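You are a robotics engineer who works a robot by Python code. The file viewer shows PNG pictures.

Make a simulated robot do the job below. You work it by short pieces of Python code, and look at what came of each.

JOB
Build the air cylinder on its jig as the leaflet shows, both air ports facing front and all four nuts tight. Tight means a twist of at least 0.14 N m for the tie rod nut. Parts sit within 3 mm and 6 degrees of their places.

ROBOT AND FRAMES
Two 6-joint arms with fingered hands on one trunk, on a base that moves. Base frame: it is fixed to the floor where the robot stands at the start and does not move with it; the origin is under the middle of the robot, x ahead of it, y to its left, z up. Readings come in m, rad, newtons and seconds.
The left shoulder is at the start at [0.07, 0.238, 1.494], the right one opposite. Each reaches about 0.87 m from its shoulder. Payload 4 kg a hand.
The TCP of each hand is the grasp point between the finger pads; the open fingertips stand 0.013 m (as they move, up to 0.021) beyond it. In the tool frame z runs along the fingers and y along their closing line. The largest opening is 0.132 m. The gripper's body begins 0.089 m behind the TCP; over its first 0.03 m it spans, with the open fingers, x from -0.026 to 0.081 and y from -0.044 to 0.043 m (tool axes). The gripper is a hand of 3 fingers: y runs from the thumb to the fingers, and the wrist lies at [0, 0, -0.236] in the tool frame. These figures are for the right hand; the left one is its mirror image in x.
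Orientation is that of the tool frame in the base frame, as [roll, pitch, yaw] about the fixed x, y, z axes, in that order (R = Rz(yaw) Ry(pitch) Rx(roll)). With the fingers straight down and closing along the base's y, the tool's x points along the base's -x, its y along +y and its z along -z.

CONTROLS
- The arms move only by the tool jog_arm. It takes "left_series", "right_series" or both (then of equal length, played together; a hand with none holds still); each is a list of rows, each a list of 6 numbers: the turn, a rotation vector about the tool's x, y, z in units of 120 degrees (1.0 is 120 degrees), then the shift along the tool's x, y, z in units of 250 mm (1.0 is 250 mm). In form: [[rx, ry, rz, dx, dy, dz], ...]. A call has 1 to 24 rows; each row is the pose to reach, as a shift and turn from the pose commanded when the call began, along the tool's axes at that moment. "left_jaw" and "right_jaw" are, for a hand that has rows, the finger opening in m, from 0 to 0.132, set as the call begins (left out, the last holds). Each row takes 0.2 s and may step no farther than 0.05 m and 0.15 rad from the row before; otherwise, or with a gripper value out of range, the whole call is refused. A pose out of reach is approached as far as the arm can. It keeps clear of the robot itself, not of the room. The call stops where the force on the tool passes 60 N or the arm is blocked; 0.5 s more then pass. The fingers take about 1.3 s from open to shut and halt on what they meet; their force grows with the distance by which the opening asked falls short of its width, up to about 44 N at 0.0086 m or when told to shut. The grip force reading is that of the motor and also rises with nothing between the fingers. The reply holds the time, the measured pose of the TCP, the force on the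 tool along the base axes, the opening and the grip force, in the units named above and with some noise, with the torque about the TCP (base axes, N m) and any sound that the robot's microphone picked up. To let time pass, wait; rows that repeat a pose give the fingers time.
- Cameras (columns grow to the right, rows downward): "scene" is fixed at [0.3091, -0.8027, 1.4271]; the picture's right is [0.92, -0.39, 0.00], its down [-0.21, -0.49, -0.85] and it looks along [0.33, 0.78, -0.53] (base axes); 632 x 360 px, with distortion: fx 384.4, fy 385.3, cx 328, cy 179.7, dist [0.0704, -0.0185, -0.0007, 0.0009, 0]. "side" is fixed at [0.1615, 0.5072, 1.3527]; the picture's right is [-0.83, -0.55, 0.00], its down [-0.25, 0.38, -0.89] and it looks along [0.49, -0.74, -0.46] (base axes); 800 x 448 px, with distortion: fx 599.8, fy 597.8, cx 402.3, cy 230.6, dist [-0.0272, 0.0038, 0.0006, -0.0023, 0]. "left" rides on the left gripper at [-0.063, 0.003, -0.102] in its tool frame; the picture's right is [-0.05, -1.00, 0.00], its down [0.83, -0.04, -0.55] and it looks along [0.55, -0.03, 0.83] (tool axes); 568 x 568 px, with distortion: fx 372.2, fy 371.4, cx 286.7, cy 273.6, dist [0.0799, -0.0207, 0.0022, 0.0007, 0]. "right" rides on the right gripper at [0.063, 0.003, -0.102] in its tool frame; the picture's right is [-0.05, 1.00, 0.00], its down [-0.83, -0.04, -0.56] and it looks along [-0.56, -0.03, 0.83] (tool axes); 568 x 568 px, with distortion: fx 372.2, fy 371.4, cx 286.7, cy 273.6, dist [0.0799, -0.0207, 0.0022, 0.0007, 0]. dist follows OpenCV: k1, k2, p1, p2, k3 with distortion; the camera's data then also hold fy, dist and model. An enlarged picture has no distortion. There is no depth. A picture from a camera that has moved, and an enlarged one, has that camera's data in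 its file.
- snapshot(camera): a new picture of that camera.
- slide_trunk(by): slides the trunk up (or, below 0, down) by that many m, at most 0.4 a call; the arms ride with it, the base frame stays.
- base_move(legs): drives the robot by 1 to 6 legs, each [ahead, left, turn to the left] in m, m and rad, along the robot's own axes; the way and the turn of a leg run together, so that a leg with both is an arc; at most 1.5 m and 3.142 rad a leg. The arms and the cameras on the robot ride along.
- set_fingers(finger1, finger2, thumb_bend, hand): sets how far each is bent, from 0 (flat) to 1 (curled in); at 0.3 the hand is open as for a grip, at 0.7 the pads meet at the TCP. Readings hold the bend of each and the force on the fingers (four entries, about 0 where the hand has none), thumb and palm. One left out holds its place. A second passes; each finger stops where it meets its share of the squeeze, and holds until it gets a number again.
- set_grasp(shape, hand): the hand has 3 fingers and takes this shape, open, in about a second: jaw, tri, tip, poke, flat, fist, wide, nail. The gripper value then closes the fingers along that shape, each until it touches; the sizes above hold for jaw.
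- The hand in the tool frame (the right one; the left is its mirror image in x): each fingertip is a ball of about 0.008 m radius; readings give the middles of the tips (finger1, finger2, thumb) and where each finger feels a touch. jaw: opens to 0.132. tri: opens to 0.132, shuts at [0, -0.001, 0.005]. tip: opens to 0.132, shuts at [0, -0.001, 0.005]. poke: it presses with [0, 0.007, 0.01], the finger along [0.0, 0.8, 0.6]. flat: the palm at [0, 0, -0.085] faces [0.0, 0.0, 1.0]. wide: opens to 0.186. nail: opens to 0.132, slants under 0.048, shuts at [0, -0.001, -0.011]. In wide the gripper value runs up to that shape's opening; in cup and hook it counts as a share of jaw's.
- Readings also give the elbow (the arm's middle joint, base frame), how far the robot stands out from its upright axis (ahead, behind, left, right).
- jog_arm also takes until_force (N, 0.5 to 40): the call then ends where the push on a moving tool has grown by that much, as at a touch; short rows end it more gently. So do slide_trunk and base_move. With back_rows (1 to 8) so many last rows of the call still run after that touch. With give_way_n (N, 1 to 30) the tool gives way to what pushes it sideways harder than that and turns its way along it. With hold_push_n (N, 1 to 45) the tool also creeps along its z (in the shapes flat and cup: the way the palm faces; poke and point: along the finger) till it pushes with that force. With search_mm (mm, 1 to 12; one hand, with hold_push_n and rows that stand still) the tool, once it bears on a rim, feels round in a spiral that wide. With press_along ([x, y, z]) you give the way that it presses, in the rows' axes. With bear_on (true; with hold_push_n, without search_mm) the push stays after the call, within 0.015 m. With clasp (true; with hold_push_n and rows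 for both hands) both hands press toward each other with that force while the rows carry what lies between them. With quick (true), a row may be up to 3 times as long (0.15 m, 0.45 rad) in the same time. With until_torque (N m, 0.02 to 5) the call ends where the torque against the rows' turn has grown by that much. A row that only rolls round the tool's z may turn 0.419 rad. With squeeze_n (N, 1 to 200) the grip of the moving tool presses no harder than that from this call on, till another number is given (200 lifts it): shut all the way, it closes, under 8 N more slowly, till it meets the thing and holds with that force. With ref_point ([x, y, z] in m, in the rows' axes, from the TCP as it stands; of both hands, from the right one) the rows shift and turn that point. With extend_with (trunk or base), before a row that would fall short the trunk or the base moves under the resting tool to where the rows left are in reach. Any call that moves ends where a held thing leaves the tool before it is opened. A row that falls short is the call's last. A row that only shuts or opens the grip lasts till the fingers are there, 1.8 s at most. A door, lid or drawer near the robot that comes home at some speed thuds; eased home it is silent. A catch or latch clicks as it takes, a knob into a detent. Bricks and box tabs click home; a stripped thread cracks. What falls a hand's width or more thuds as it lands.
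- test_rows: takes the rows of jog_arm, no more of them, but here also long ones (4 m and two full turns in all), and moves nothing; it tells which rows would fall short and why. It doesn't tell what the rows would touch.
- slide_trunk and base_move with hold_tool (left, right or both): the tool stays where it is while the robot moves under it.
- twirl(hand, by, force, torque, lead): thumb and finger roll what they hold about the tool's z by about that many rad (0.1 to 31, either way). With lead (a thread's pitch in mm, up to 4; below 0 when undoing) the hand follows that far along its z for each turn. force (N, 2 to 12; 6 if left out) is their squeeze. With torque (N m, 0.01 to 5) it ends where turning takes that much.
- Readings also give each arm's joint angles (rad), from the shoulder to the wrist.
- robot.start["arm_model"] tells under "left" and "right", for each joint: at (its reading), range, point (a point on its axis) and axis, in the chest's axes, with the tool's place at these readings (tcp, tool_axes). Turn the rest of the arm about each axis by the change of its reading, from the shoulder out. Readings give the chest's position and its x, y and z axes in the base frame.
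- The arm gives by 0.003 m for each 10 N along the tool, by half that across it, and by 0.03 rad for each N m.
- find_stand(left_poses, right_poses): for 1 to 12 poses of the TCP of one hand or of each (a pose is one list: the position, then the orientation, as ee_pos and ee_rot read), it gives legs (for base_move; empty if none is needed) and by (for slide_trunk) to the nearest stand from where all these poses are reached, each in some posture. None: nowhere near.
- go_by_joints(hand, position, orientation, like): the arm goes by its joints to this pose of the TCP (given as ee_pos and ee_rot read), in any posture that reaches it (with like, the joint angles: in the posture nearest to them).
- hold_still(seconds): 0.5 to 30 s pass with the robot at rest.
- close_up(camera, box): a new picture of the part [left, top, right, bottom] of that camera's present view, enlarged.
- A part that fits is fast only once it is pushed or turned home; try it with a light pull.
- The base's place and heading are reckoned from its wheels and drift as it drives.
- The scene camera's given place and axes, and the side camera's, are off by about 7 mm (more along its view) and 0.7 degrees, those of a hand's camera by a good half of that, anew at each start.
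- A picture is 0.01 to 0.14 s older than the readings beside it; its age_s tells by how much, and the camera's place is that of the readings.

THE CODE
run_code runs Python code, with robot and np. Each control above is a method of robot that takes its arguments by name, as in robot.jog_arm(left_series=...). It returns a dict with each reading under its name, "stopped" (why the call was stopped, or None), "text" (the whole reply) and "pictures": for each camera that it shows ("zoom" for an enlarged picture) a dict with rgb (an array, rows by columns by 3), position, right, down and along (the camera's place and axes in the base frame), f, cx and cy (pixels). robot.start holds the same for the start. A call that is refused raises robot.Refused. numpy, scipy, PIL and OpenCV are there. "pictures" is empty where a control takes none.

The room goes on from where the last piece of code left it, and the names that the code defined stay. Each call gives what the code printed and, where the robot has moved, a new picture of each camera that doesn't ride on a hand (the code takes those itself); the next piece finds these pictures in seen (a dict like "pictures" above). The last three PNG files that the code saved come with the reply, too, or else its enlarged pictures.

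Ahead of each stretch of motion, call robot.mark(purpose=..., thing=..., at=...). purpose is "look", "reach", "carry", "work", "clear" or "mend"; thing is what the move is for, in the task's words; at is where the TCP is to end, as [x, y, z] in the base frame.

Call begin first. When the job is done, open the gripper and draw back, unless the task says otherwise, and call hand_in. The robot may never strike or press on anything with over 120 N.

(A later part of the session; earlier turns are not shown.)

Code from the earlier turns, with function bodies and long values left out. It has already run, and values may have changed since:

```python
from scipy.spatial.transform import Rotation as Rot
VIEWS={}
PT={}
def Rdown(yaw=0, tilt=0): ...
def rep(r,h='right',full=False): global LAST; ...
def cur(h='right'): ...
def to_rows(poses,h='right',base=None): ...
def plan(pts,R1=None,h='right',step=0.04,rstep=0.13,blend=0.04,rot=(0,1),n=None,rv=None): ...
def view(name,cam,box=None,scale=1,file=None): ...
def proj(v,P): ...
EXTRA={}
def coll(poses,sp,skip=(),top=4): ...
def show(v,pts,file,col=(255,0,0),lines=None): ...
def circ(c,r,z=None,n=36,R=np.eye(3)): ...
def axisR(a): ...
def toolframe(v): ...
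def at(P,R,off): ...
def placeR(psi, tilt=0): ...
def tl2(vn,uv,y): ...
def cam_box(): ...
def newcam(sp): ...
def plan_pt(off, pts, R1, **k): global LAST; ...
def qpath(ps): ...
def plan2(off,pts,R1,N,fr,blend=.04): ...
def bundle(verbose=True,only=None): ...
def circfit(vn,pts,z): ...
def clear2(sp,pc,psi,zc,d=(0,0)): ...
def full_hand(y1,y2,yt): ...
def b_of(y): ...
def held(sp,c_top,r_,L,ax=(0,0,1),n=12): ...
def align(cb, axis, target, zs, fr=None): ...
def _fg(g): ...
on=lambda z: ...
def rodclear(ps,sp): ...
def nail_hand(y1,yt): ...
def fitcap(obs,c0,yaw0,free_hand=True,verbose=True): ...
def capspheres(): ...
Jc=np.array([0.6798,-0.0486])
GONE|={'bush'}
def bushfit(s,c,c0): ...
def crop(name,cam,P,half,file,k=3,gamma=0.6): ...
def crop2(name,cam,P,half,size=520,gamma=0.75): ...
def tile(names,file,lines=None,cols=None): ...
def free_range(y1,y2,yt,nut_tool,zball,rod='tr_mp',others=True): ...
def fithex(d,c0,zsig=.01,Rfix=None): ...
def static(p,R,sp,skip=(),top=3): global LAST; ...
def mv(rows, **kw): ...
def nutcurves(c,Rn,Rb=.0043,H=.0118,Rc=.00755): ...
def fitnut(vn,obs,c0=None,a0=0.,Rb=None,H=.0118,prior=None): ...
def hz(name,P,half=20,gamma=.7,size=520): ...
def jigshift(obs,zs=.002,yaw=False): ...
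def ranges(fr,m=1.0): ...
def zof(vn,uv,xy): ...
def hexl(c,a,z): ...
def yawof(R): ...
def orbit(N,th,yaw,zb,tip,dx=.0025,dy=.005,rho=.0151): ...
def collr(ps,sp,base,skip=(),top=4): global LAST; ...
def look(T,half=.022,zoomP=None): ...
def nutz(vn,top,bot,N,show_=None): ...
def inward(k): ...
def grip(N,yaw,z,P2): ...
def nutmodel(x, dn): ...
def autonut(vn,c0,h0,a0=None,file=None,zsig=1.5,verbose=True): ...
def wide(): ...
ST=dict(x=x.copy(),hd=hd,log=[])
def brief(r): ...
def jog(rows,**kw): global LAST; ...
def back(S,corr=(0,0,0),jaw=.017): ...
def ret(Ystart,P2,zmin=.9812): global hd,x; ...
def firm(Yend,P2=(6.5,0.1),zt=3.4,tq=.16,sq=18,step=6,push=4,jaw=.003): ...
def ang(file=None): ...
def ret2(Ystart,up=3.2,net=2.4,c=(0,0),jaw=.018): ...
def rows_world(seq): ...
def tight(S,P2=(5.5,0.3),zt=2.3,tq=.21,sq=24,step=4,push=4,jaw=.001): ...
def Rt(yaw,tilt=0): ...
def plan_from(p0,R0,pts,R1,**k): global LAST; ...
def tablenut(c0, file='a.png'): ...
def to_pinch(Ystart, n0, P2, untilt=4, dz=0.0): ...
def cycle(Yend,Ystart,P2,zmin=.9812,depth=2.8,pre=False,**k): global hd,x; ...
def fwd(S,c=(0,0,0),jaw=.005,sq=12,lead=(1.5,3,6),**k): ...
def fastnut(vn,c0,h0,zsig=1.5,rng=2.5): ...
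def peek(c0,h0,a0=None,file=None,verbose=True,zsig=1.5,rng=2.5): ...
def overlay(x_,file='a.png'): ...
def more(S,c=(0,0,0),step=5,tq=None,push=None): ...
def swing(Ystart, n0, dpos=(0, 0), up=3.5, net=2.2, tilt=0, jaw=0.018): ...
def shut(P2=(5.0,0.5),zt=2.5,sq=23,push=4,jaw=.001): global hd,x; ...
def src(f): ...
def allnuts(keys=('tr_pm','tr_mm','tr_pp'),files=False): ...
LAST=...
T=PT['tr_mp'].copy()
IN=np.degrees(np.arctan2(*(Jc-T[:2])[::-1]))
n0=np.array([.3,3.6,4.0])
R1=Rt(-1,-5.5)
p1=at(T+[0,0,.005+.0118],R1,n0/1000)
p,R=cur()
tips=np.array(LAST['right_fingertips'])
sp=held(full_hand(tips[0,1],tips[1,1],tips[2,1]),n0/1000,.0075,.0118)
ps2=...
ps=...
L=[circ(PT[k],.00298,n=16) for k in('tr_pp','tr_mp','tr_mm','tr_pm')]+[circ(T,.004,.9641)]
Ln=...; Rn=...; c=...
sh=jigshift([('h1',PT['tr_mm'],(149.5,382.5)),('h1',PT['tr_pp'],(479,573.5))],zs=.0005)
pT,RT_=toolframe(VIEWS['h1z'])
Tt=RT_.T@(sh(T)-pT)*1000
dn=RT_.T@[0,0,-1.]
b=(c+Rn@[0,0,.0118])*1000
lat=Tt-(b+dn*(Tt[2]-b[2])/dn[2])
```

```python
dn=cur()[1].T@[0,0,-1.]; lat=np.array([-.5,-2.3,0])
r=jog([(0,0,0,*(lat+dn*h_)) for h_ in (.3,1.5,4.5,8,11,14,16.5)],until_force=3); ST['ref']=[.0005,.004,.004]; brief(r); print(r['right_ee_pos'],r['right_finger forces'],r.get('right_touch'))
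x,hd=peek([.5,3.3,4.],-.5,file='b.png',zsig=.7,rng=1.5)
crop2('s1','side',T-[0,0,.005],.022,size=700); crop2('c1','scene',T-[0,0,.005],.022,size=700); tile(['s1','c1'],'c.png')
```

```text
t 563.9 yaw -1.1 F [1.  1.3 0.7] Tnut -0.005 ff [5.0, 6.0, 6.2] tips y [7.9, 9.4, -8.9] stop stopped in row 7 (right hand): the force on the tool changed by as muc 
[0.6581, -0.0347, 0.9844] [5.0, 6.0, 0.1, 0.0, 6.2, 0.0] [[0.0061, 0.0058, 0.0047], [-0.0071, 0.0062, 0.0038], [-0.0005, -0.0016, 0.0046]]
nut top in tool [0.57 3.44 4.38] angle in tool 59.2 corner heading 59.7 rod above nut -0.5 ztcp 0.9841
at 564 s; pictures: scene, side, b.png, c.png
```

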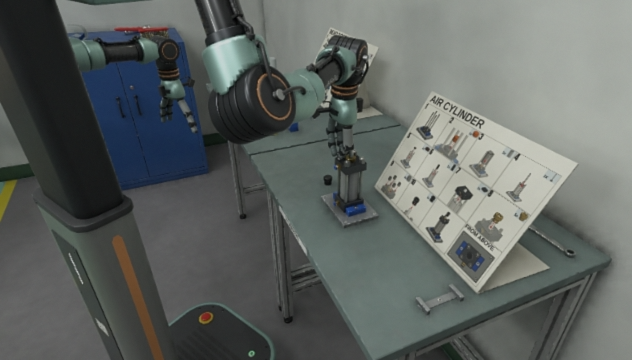

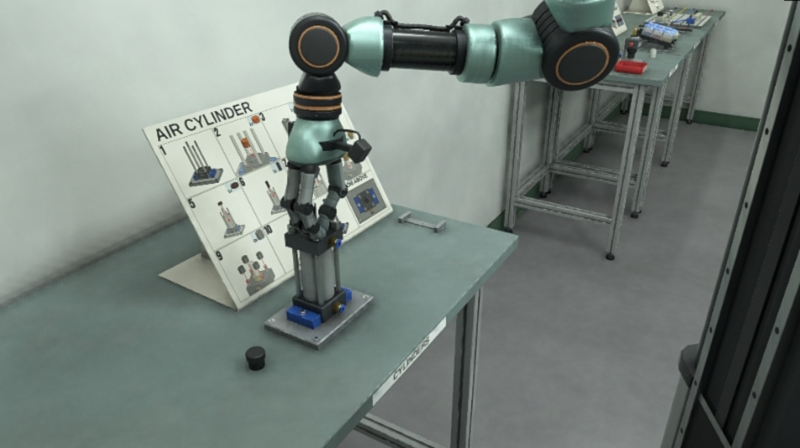

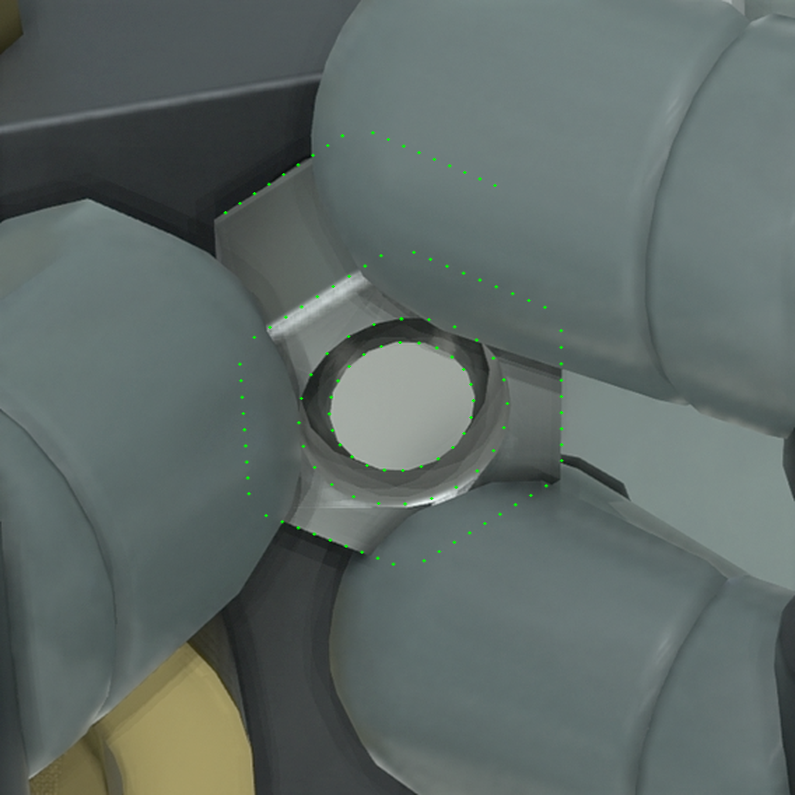

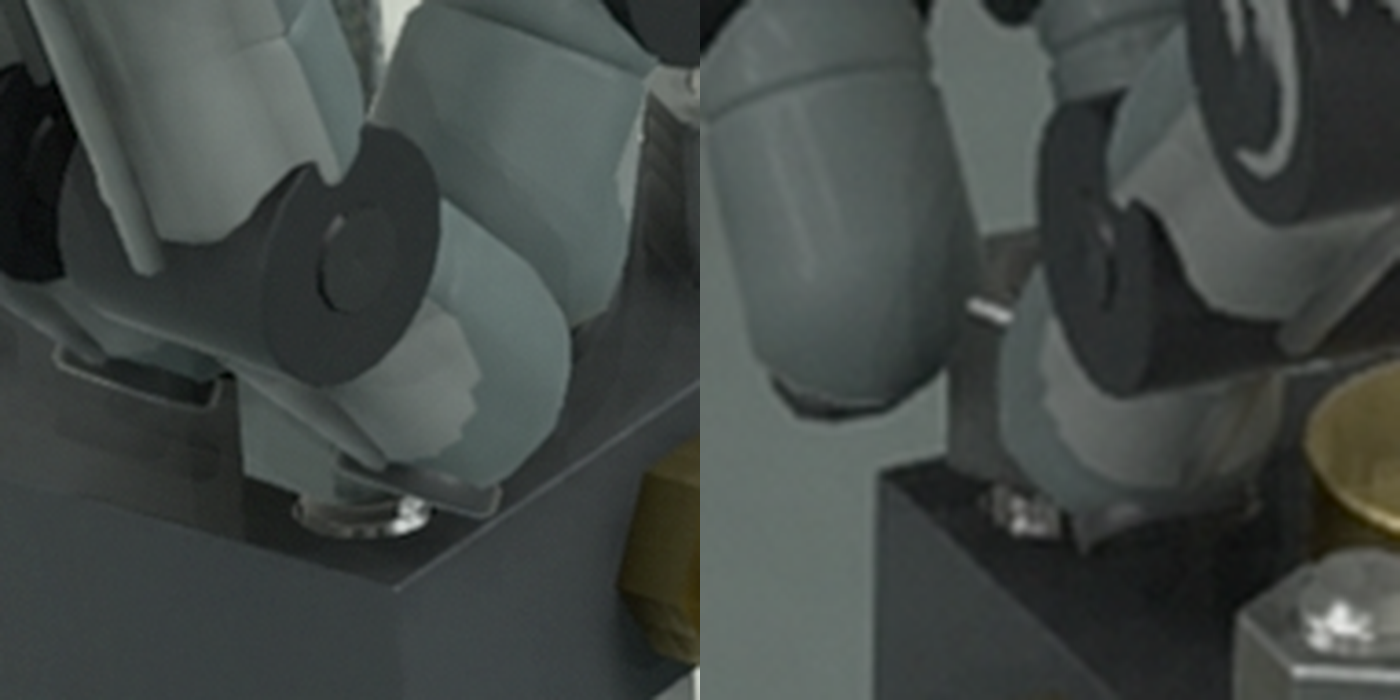

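```python
robot.mark(purpose='work',thing='tie rod nut',at=[0.653,-0.029,0.981])
ST['ref']=[x[0]/1000,x[1]/1000,.004]
r=jog(rows_world([(a_,0,(-.3*min(1,a_/10),.4*min(1,a_/10),0)) for a_ in (3,9,15,21,27)]),ref_point=ST['ref'],hold_push_n=2.5); brief(r); print(r['right_ee_pos'])
x,hd=peek(x[:3],-.45,file='b.png',zsig=.7,rng=1.5)
if not r['stopped'] and x[4]>-.6:
    ST['log']=[]; Y=(hd+27-180+30)%60-30; print(Y)
    to_pinch(Y,x[:3],np.array([-5.7,0,2.8]),untilt=5.5)
    x,hd=peek([-5.7,0,2.8],-.45,file='b.png')
```

```text
t 565.3 yaw -28.1 F [0.  0.7 2.5] Tnut 0.009 ff [5.8, 5.5, 6.3] tips y [7.9, 9.4, -8.9] stop  
[0.6568, -0.0336, 0.984]
nut top in tool [0.63 3.53 4.22] angle in tool 58.2 corner heading 33.7 rod above nut -0.41 ztcp 0.9838
0.7165949753714358
  t 567.3 yaw 0.6 F [0.  0.  0.4] Tnut -0.01 ff [0.0, 0.0, 0.1] tips y [17.3, 17.3, -17.5] stop  
nut top in tool [-5.51 -0.56  1.68] angle in tool 27.3 corner heading 33.2 rod above nut -0.47 ztcp 0.9813
at 567 s; pictures: scene, side, b.png
```

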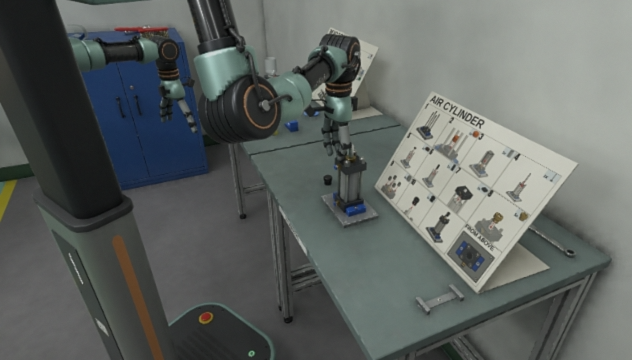

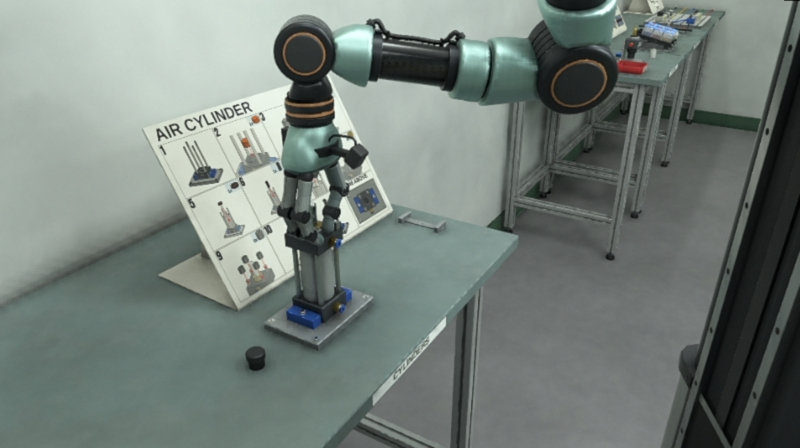

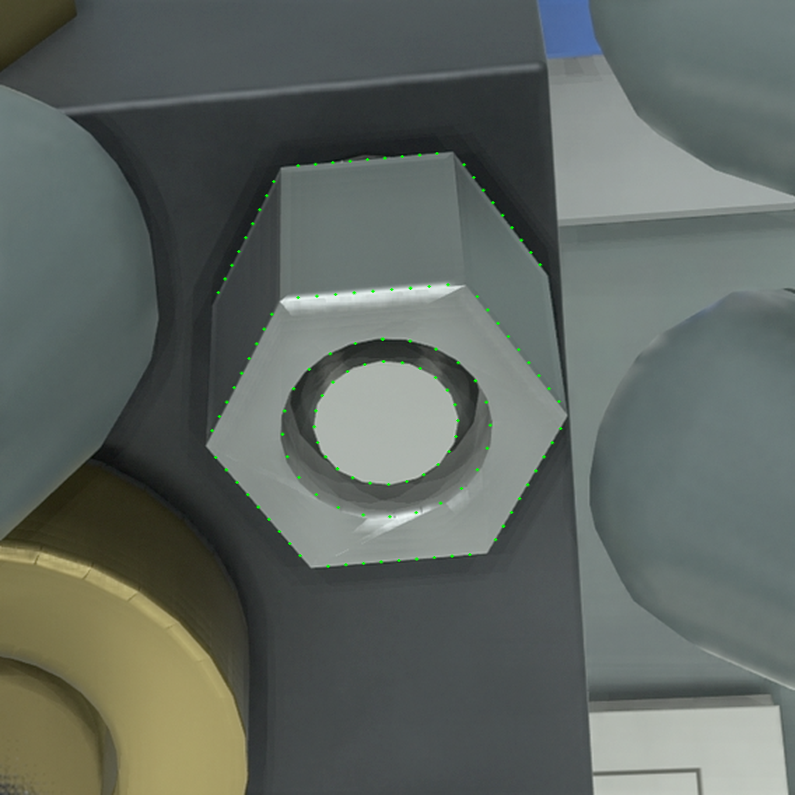

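```python
_fwd=fwd; FL=[]
def fwd(*a,**k):
    r=_fwd(*a,**k); FL.append(r); t=r['right_fingertips']; print('     tips y',[round(v[1]*1000,1) for v in t],'gf',r['right_grasp_force'],'touch',r.get('right_touch'),r.get('heard','')); return r
for i in range(3):
    ok=cycle(-55,11,(-5.7,0),pre=(i==0))
    if not ok: break
overlay(x,'b.png')
```

```text
tips y [7.8, 12.8, -10.4] gf 10.3 touch [None, [-0.0101, 0.0068, 0.0053], [-0.0017, -0.0036, 0.0029]] 
t 570.3 Tn 0.016 F [-1.7  0.5  0.3] grip 0.0 3.1 4.4 | nut [-5.1  1.3  3. ] ang 23 head 48 rod above -0.3 turn 45 ztcp 0.9825 ff 0.1
     tips y [5.4, 14.0, -10.0] gf 2.2 touch [None, [-0.0084, 0.0078, 0.0058], [-0.0032, -0.0036, 0.0039]] 
t 573.6 Tn 0.033 F [-0.2  2.   0.9] grip 0.1 3.4 3.3 | nut [-6.7  0.1  2.7] ang 26 head 45 rod above -0.07 turn 64 ztcp 0.982 ff 0.1
     tips y [3.2, 12.2, -10.4] gf 12.0 touch [None, [-0.0092, 0.007, 0.0056], [-0.0026, -0.0034, 0.0029]] 
t 576.9 Tn 0.044 F [-2.  -0.9  0. ] grip 0.0 6.5 8.0 | nut [-5.9 -0.2  3.1] ang 31 head 41 rod above 0.14 turn 64 ztcp 0.9821 ff 0.1
at 577 s; pictures: scene, side, b.png
```

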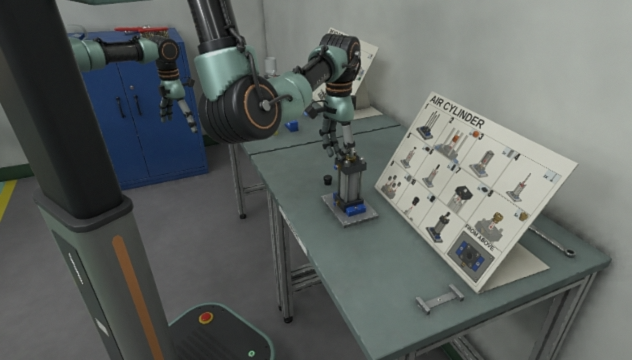

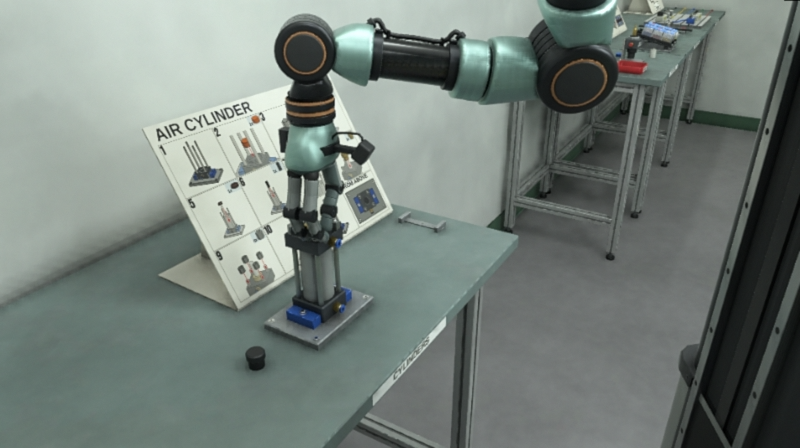

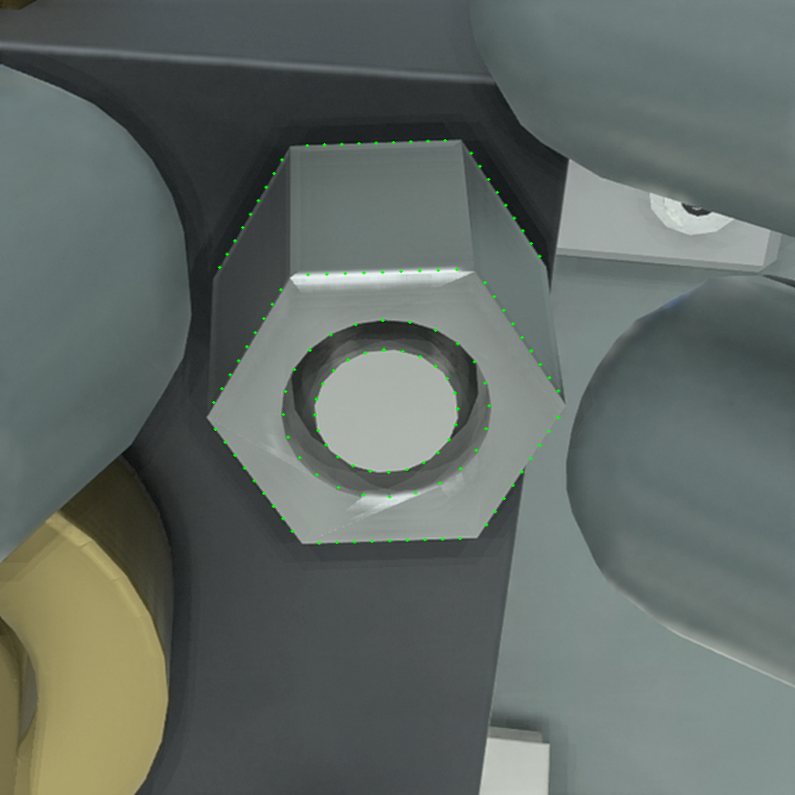

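```python
for i in range(14):
    ok=cycle(-55,11,(-5.7,0))
    if not ok or x[4]>2.85: break
overlay(x,'b.png'); print(26.5+sum(ST['log']))
```

```text
tips y [7.1, 11.8, -11.7] gf 6.1 touch [None, [-0.009, 0.006, 0.0046], [-0.0027, -0.0045, 0.003]] 
t 580.7 Tn 0.011 F [-1.1  1.3  0.5] grip 0.0 3.1 3.9 | nut [-5.4  0.2  1.6] ang 27 head 44 rod above 0.29 turn 57 ztcp 0.9805 ff 0.1
     tips y [7.9, 11.9, -11.9] gf 5.7 touch [None, [-0.0093, 0.0071, 0.0048], [-0.0026, -0.0047, 0.0031]] 
t 583.9 Tn -0.01 F [0.3 2.7 0.8] grip 0.0 3.1 3.1 | nut [-5.5 -0.1  3.2] ang 26 head 45 rod above 0.54 turn 59 ztcp 0.9818 ff 0.1
     tips y [3.7, 12.1, -9.8] gf 7.1 touch [None, [-0.009, 0.007, 0.0055], [-0.0025, -0.0044, 0.0028]] 
t 587.1 Tn 0.023 F [-1.   0.6  0.2] grip 0.1 5.9 7.0 | nut [-5.3  0.6  2.9] ang 29 head 42 rod above 0.73 turn 63 ztcp 0.9813 ff 0.1
     tips y [4.6, 11.9, -11.0] gf 10.8 touch [None, [-0.0096, 0.0069, 0.0057], [-0.0026, -0.004, 0.0026]] 
t 590.3 Tn -0.004 F [-0.5 -1.2  1.6] grip 0.0 6.0 6.9 | nut [-5.7 -0.4  2.6] ang 29 head 42 rod above 0.98 turn 59 ztcp 0.9808 ff 0.1
     tips y [7.3, 12.0, -11.0] gf 7.8 touch [None, [-0.0081, 0.0067, 0.0052], [-0.003, -0.0052, 0.0044]] 
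t 593.7 Tn 0.012 F [-0.6  0.2  1.3] grip 0.1 3.6 4.5 | nut [-5.6  0.1  3.4] ang 29 head 42 rod above 1.15 turn 60 ztcp 0.9815 ff 0.1
     tips y [3.8, 12.4, -10.3] gf 11.7 touch [None, [-0.0092, 0.0071, 0.0051], [-0.0033, -0.0039, 0.0029]] 
t 596.8 Tn 0.016 F [-0.7 -0.9 -0.1] grip 0.0 5.9 6.9 | nut [-6.8 -0.3  2.6] ang 31 head 40 rod above 1.34 turn 63 ztcp 0.9804 ff 0.0
     tips y [5.6, 13.1, -9.9] gf 12.0 touch [None, [-0.0087, 0.0064, 0.0051], [-0.0018, -0.0043, 0.003]] 
t 600.6 Tn 0.03 F [-4.   0.9  0.1] grip 0.0 4.6 8.6 | nut [-5.1  0.2  4.3] ang 29 head 42 rod above 1.57 turn 58 ztcp 0.9819 ff 0.1
     tips y [3.8, 12.4, -11.4] gf 6.4 touch [None, [-0.0087, 0.0066, 0.0048], [-0.0034, -0.0051, 0.0046]] 
t 603.8 Tn 0.017 F [-2.2  0.6  0.2] grip 0.1 4.7 6.4 | nut [-5.3  0.2  3.4] ang 31 head 41 rod above 1.78 turn 61 ztcp 0.9808 ff 0.1
     tips y [5.4, 11.4, -10.0] gf 12.5 touch [None, [-0.0092, 0.0072, 0.0051], [-0.0029, -0.0037, 0.0026]] 
t 607.1 Tn 0.025 F [-1.6  0.5  0.6] grip 0.0 5.4 6.6 | nut [-5.5  0.7  3.2] ang 29 head 42 rod above 1.93 turn 58 ztcp 0.9805 ff 0.1
     tips y [6.7, 13.3, -11.4] gf 5.1 touch [None, [-0.0085, 0.0071, 0.0045], [-0.0028, -0.0045, 0.0041]] 
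t 610.3 Tn -0.002 F [0.3 0.3 0.5] grip 0.1 4.1 3.1 | nut [-7.2 -0.4  3.9] ang 29 head 42 rod above 2.18 turn 60 ztcp 0.9809 ff 0.1
     tips y [3.5, 11.7, -11.7] gf 12.5 touch [None, [-0.0088, 0.0071, 0.005], [-0.003, -0.0047, 0.0042]] 
t 613.6 Tn -0.0 F [-2.7 -0.9 -0.8] grip 0.1 6.0 8.4 | nut [-5.   0.1  4.9] ang 32 head 39 rod above 2.41 turn 63 ztcp 0.9817 ff 0.1
     tips y [4.1, 12.6, -9.8] gf 11.4 touch [None, [-0.009, 0.0072, 0.005], [-0.0028, -0.0049, 0.0045]] 
t 616.9 Tn 0.039 F [-2.3  0.   1.8] grip 0.0 5.8 8.0 | nut [-5.7 -0.7  5.3] ang 32 head 39 rod above 2.6 turn 60 ztcp 0.9819 ff 0.1
     tips y [1.8, 12.3, -10.5] gf 9.5 touch [None, [-0.0091, 0.0069, 0.0052], [-0.0024, -0.0035, 0.0044]] 
t 620.3 Tn 0.032 F [-3.4  1.9 -0.7] grip 0.0 5.6 8.2 | nut [-5.4 -0.2  3.8] ang 34 head 37 rod above 2.81 turn 62 ztcp 0.9802 ff 0.1
     tips y [7.2, 12.1, -11.1] gf 6.0 touch [None, [-0.0104, 0.0074, 0.0057], [-0.002, -0.0057, 0.0046]] 
t 623.4 Tn 0.03 F [-0.6  0.8  0.2] grip 0.1 2.9 3.5 | nut [-5.8  0.   4.8] ang 23 head 48 rod above 3.02 turn 49 ztcp 0.981 ff 0.1
1031.7310886474945
at 623 s; pictures: scene, side, b.png
```

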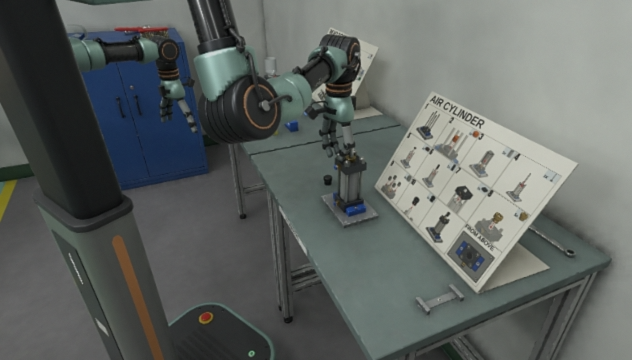

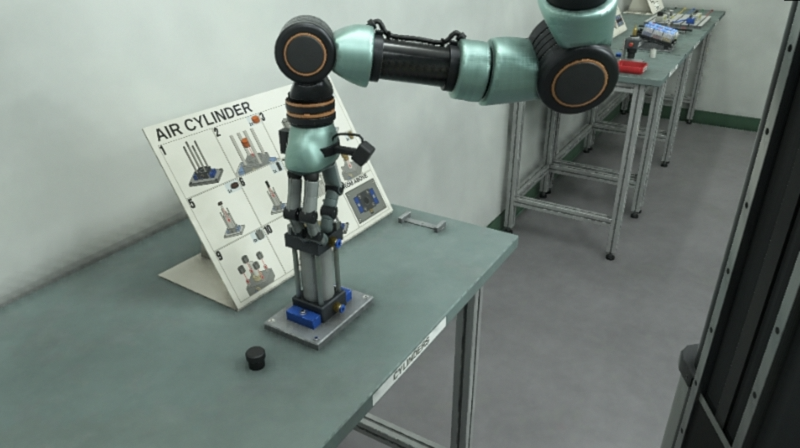

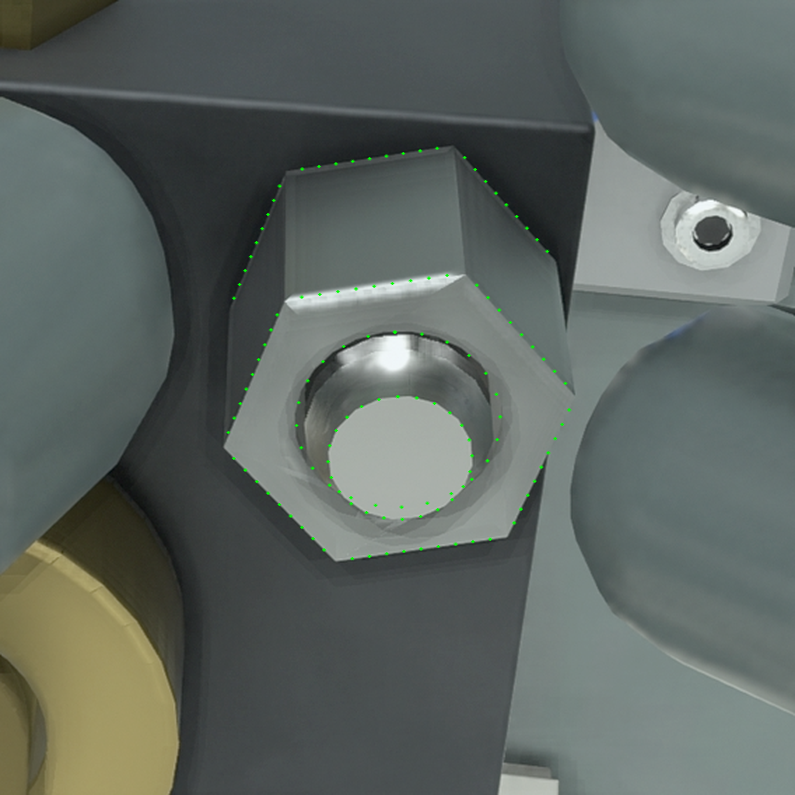

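```python
EXTRA['nut_mp']=(PT['tr_mp'][:2],.0075,.976); X4=x.copy()
def goto_nut(k,yaw,tilt,P2=(5.9,.8),z=12.,top=1.027,jaw=.017,rv=None,dry=False,purpose='reach'):
    global T,IN,x,hd,LAST
    p,R=cur(); Tn_=PT[k].copy(); R1=Rt(yaw,tilt); p1=at(Tn_-[0,0,.0033-z/1000],R1,np.r_[P2[0],P2[1],0]/1000)
    ps=plan([np.r_[p[:2],top+.004],np.r_[p1[:2],top+.004],p1],R1,blend=.018,rot=(.25,.75),step=.03,rstep=.14,rv=rv)
    tips=np.array(LAST['right_fingertips']); sp=full_hand(.017,.017,-.0175); print(len(ps)); coll(ps[1:],sp,top=6); qpath(ps)
    if dry: print(robot.test_rows(right_series=to_rows(ps))['text']); return
    robot.mark(purpose=purpose,thing='tie rod nut',at=[float(v) for v in p1-[0,0,(z-3)/1000]])
    LAST=robot.jog_arm(right_series=to_rows(ps),right_jaw=jaw); T=Tn_; IN=np.degrees(np.arctan2(*(Jc-T[:2])[::-1])); brief(LAST)
    p,R=cur(); c0=R.T@(T-[0,0,.0033]-p)*1000; print(c0); x,hd=peek(c0-[.3,1,0],3.3,file='b.png',zsig=1.5,rng=3)
goto_nut('tr_pm',-25,-3,dry=True)
```

```text
11
clearance [('tr_pm', (-4.1, 'f1', 9)), ('tr_mp', (-3.8, 'f2', 0)), ('nut_pm', (-1.4, 'f1', 9)), ('nut_mp', (-1.2, 'f2', 0)), ('bushJ', (6.8, 'f1', 9)), ('prodJ', (7.2, 'f1', 9))]
q min [-0.25  0.38  0.    1.89  0.37 -1.81 -1.07  0.  ] max [-0.22  0.72  0.    2.11  0.72 -1.56 -0.34  0.  ] max step [0.01 0.08 0.   0.04 0.08 0.05 0.16 0.  ]
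every row is in reach
right fingertips at the last pose, as now bent (base frame): [[0.702, -0.051, 0.984], [0.723, -0.061, 0.983], [0.699, -0.086, 0.983]]
at 623 s; pictures: scene, side
```

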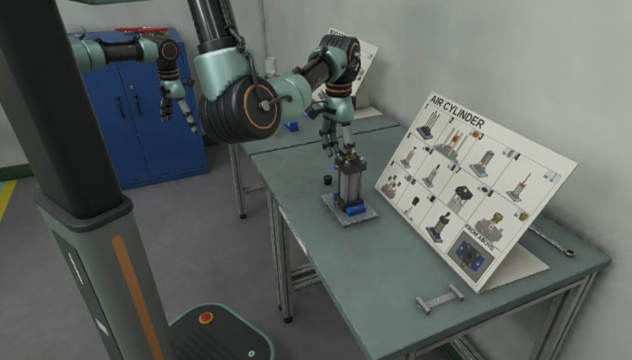

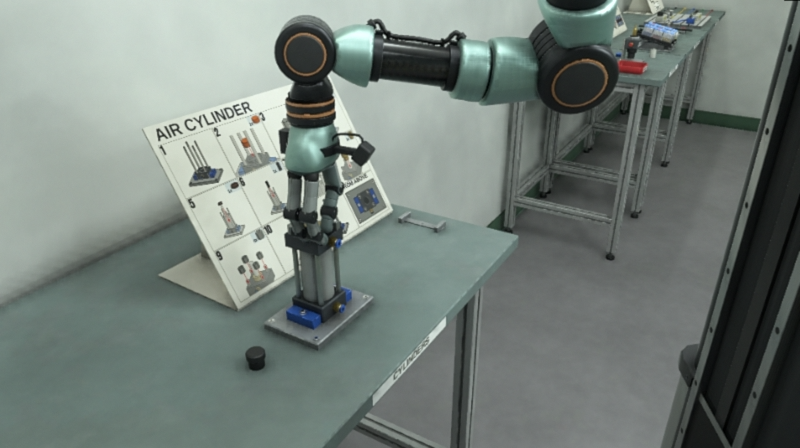

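```python
goto_nut('tr_pm',-25,-3)
p,R=cur(); OFF=x[:3]-R.T@(T-[0,0,.0033]-p)*1000; print(allnuts(('tr_mm','tr_pp')))
```

```text
11
clearance [('tr_pm', (-4.1, 'f1', 9)), ('tr_mp', (-3.8, 'f2', 0)), ('nut_pm', (-1.4, 'f1', 9)), ('nut_mp', (-1.2, 'f2', 0)), ('bushJ', (6.8, 'f1', 9)), ('prodJ', (7.2, 'f1', 9))]
q min [-0.25  0.38  0.    1.89  0.37 -1.81 -1.07  0.  ] max [-0.22  0.72  0.    2.11  0.72 -1.56 -0.34  0.  ] max step [0.01 0.08 0.   0.04 0.08 0.05 0.16 0.  ]
  t 626.6 yaw -24.9 F [ 0.3 -1.   0.3] Tnut 0.034 ff [0.0, 0.0, 0.0] tips y [16.3, 15.9, -17.1] stop  
[ 5.4211 -1.003  11.6916]
nut top in tool [ 5.75 -2.2  11.47] angle in tool 34.5 corner heading 0.4 rod above nut 3.26 ztcp 0.9874
[('tr_mm', np.float64(31.4), np.float64(3.12), [-0.2, -0.2, 0.5]), ('tr_pp', np.float64(29.8), np.float64(3.22), [-0.1, -0.2, 0.0])]
at 627 s; pictures: scene, side, b.png
```

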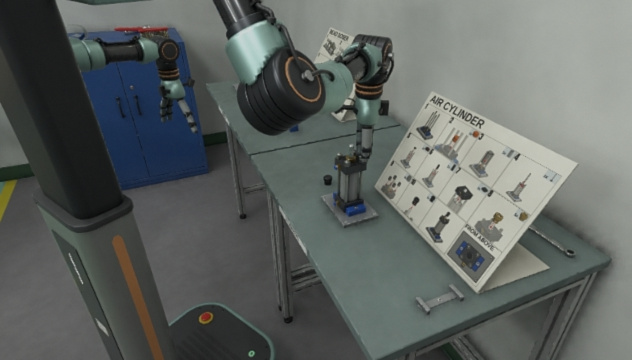

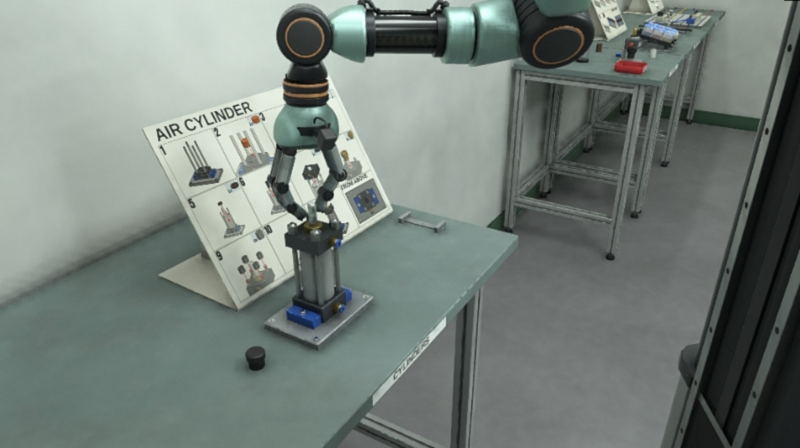

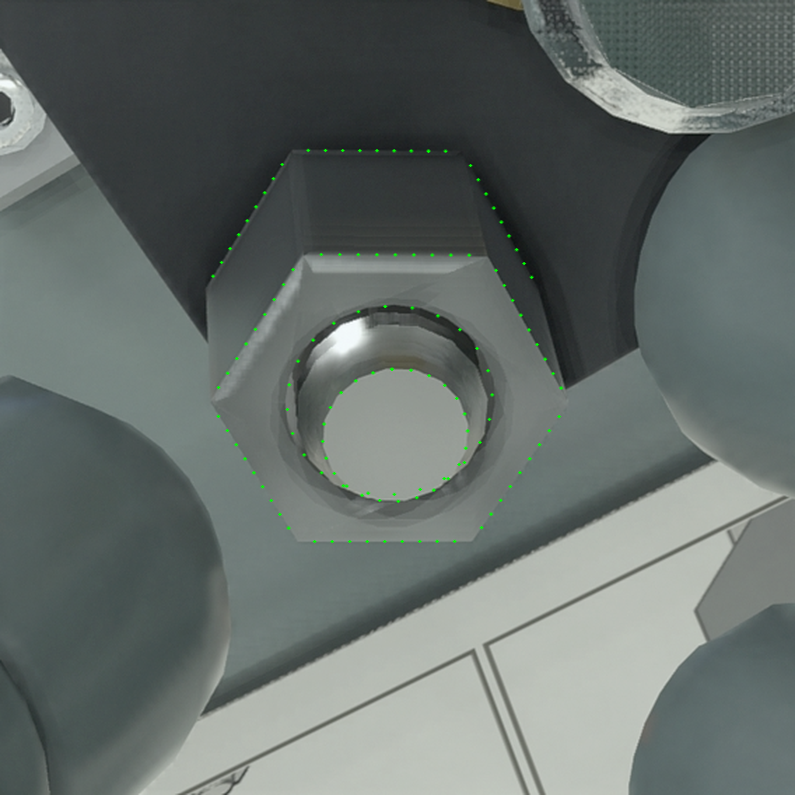

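```python
def down(P2=(5.9,.7),zt=3.5):
    global x,hd
    dn=cur()[1].T@[0,0,-1.]; d=x[:3]-[P2[0],P2[1],zt]; H=d[2]/dn[2]; lat=d-dn*H
    r=jog([(0,0,0,*(lat+dn*H*k)) for k in (.25,.7,1)],until_force=4); brief(r)
    x,hd=peek([P2[0],P2[1],zt],3.3,file='b.png',zsig=1,rng=2)
def info(r,f='b.png',zs=.7):
    global x,hd
    brief(r); print('   touch',r.get('right_touch'),'T',r['right_ft_torque'],'gf',r['right_grasp_force'],'tips z',[round(t[2]*1000,1) for t in r['right_fingertips']])
    x,hd=peek(x[:3],3.3,file=f,zsig=zs,rng=2); p,R=cur(); print('   by readings',(R.T@(T-[0,0,.0033]-p)*1000).round(1))
robot.mark(purpose='work',thing='tie rod nut',at=[0.707,-0.072,0.979])
down()
info(jog([(0,0,0,x[0]-5.9,(x[1]-.7)*.5,0)]*3,jaw=.005,squeeze_n=12))
```

```text
t 627.6 yaw -24.9 F [ 0.4 -0.4 -0.1] Tnut -0.029 ff [0.1, 0.0, 0.0] tips y [16.3, 15.9, -17.1] stop  
nut top in tool [5.14 0.58 4.03] angle in tool 34.6 corner heading 0.4 rod above nut 3.26 ztcp 0.98
  t 628.9 yaw -24.9 F [-0.7  0.8  0.2] Tnut -0.012 ff [2.2, 0.0, 1.5] tips y [12.5, 10.3, -12.0] stop  
   touch [[0.0097, 0.0078, 0.0054], None, [0.0032, -0.005, 0.0053]] T [0.02, -0.01, -0.01] gf 0.0 tips z [5.9, 6.1, 4.5]
nut top in tool [5.01 0.46 3.88] angle in tool 34.3 corner heading 0.6 rod above nut 3.46 ztcp 0.9796
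   by readings [4.7 0.9 4.7]
at 629 s; pictures: scene, side, b.png
```

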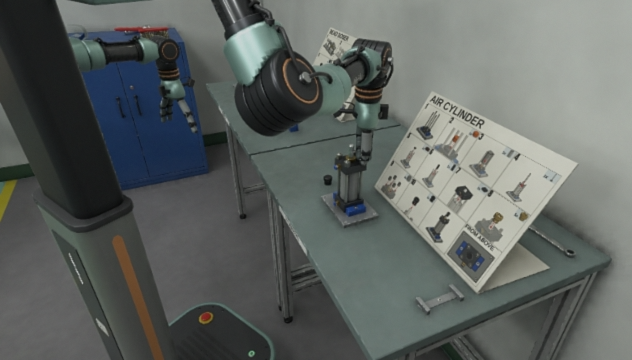

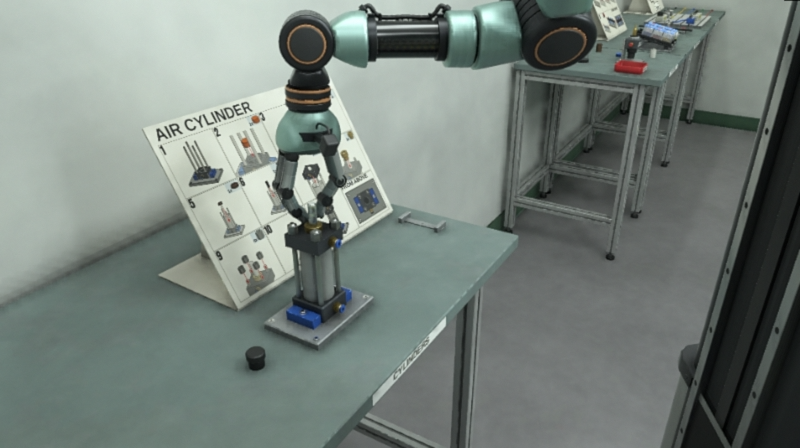

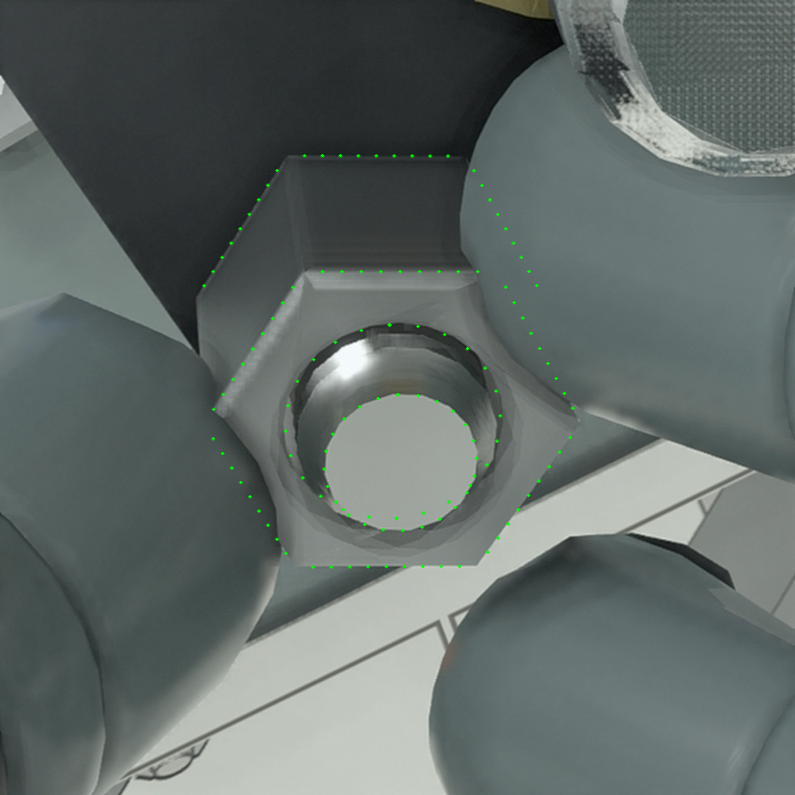

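```python
ST['ref']=[.0056,.0008,.005]
info(jog(rows_world([(a_,0,(-.9,-.2,.8)) for a_ in (0.5,1,2,3,5,7)]),jaw=.001,squeeze_n=21,ref_point=ST['ref'],until_torque=.25))
```

```text
t 630.5 yaw -32.2 F [-3.  -0.6  0.6] Tnut 0.066 ff [14.9, 0.0, 17.2] tips y [10.1, -4.7, -5.7] stop  
   touch [[0.0079, 0.008, 0.0099], None, [0.0003, -0.0028, 0.0038]] T [0.08, 0.01, 0.08] gf 21.2 tips z [5.7, -0.3, 1.4]
nut top in tool [5.86 2.01 3.88] angle in tool 27.6 corner heading 0.2 rod above nut 3.58 ztcp 0.9795
   by readings [6.  2.9 4.2]
at 630 s; pictures: scene, side, b.png
```

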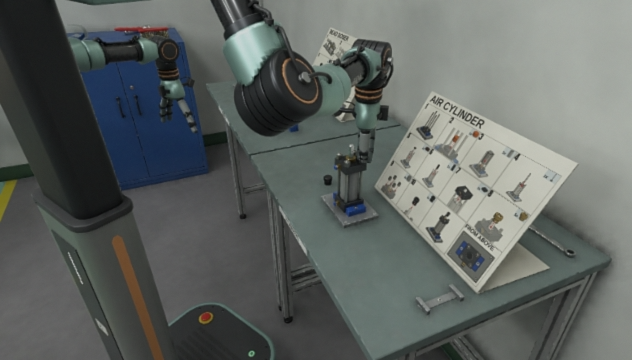

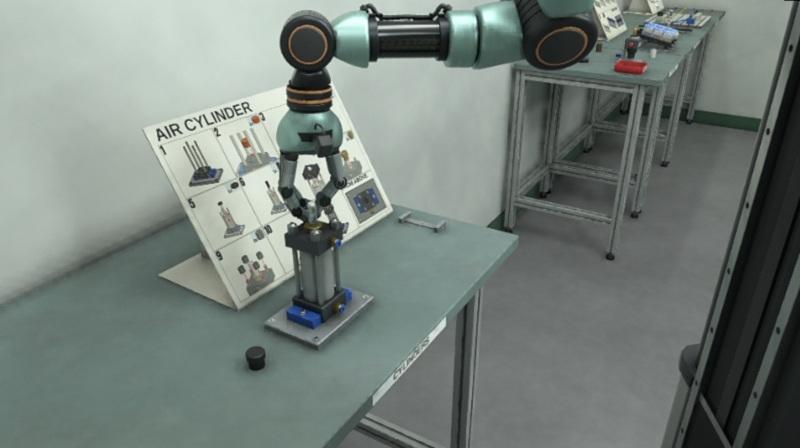

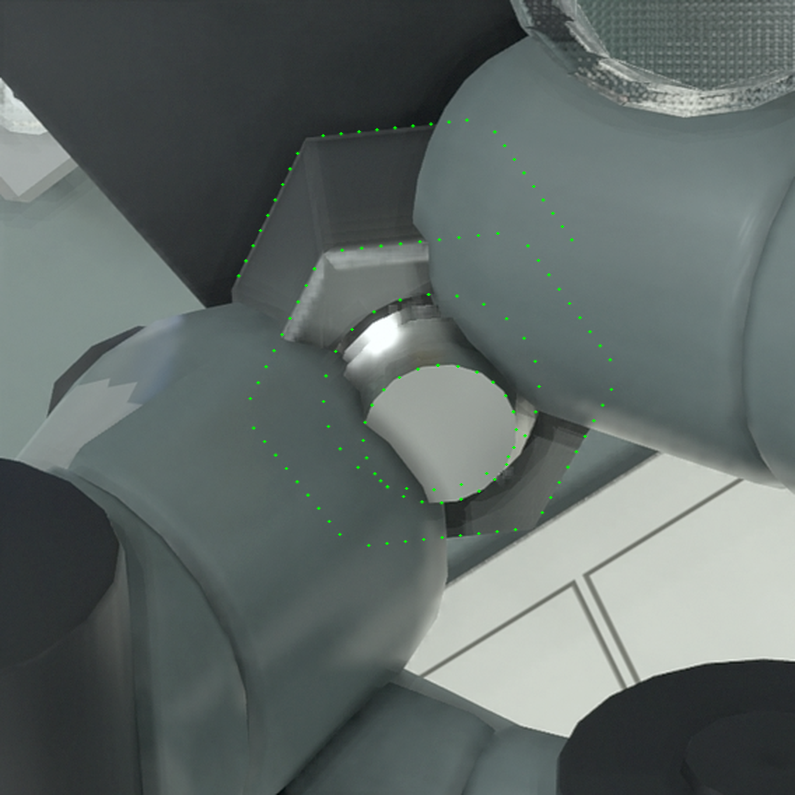

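```python
ST['ref']=[x[0]/1000,x[1]/1000,.005]
info(jog(rows_world([(a_,0,(0,-.5,.3)) for a_ in (4,8,12,16)]),jaw=0,squeeze_n=25,ref_point=ST['ref'],until_torque=.12))
```

```text
t 632.0 yaw -47.9 F [-6.3  0.7  2.8] Tnut 0.134 ff [18.4, 0.0, 29.8] tips y [11.5, -6.7, -3.5] stop  
   touch [[0.007, 0.0098, 0.0141], None, [0.0, -0.0034, 0.0063]] T [0.01, 0.1, 0.17] gf 25.1 tips z [6.4, -0.6, 0.5]
nut top in tool [4.79 3.19 5.23] angle in tool 10.7 corner heading 1.5 rod above nut 3.22 ztcp 0.9812
   by readings [4.3 5.3 6.5]
at 632 s; pictures: scene, side, b.png
```

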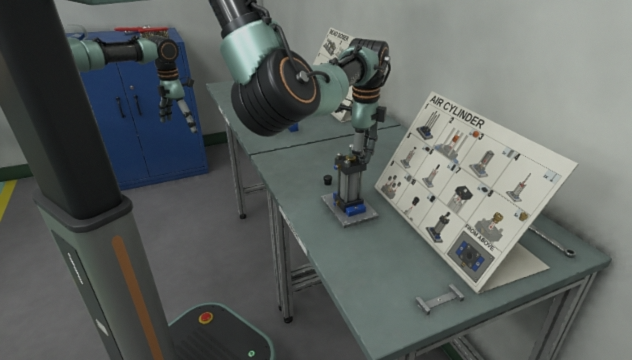

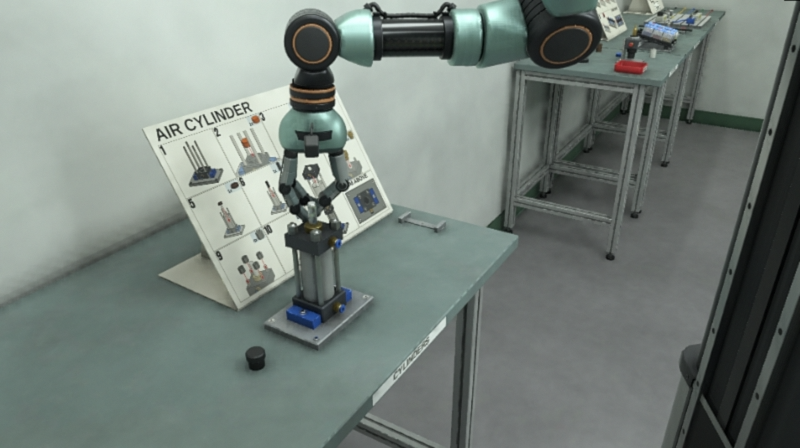

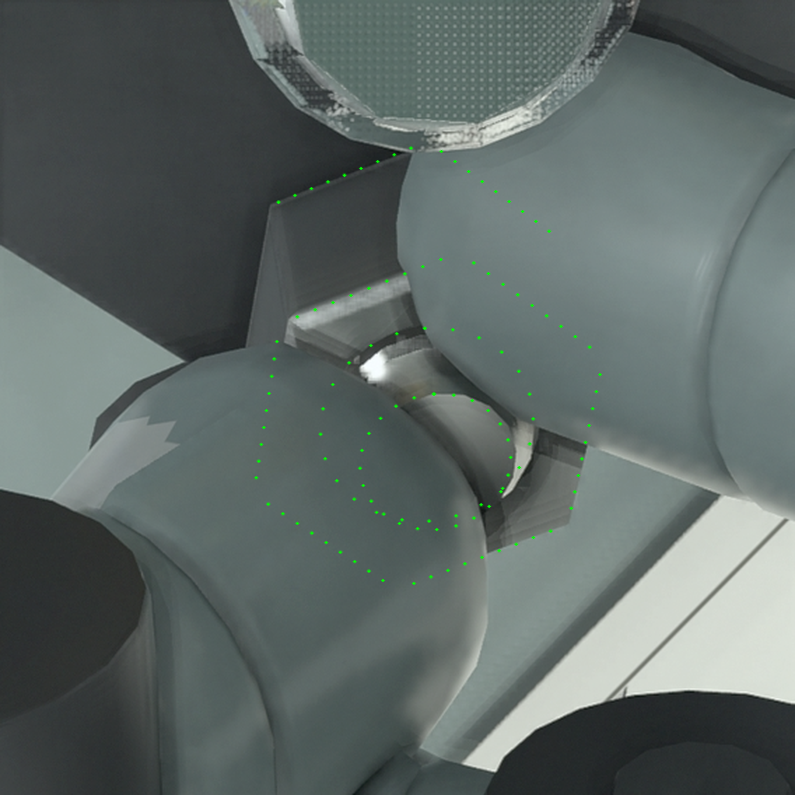

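```python
ST['ref']=[.0059,.002,.005]
r=jog(rows_world([(-1,0,(0,0,-1)),(-5,0,(0,0,-2)),(-14,.5,(0,.8,-2)),(-23,1,(0,1.3,-1))]),jaw=.015,ref_point=ST['ref'],quick=True); brief(r)
x,hd=peek([5.9,.8,4.5],3.3,file='b.png',zsig=1.5,rng=3); p,R=cur(); print('   by readings',(R.T@(T-[0,0,.0033]-p)*1000).round(1),np.degrees(Rot.from_matrix(Rdown(yawof(R)).T@R).as_rotvec()))
```

```text
t 634.7 yaw -25.1 F [-0.5 -0.1 -0.2] Tnut -0.013 ff [0.1, 0.1, 0.0] tips y [15.9, 16.0, -17.5] stop  
nut top in tool [7.55 0.76 3.3 ] angle in tool 34.3 corner heading 0.6 rod above nut 3.24 ztcp 0.9793
   by readings [8.3 1.5 2.6] [-2.0393  0.1146  0.002 ]
at 635 s; pictures: scene, side, b.png
```

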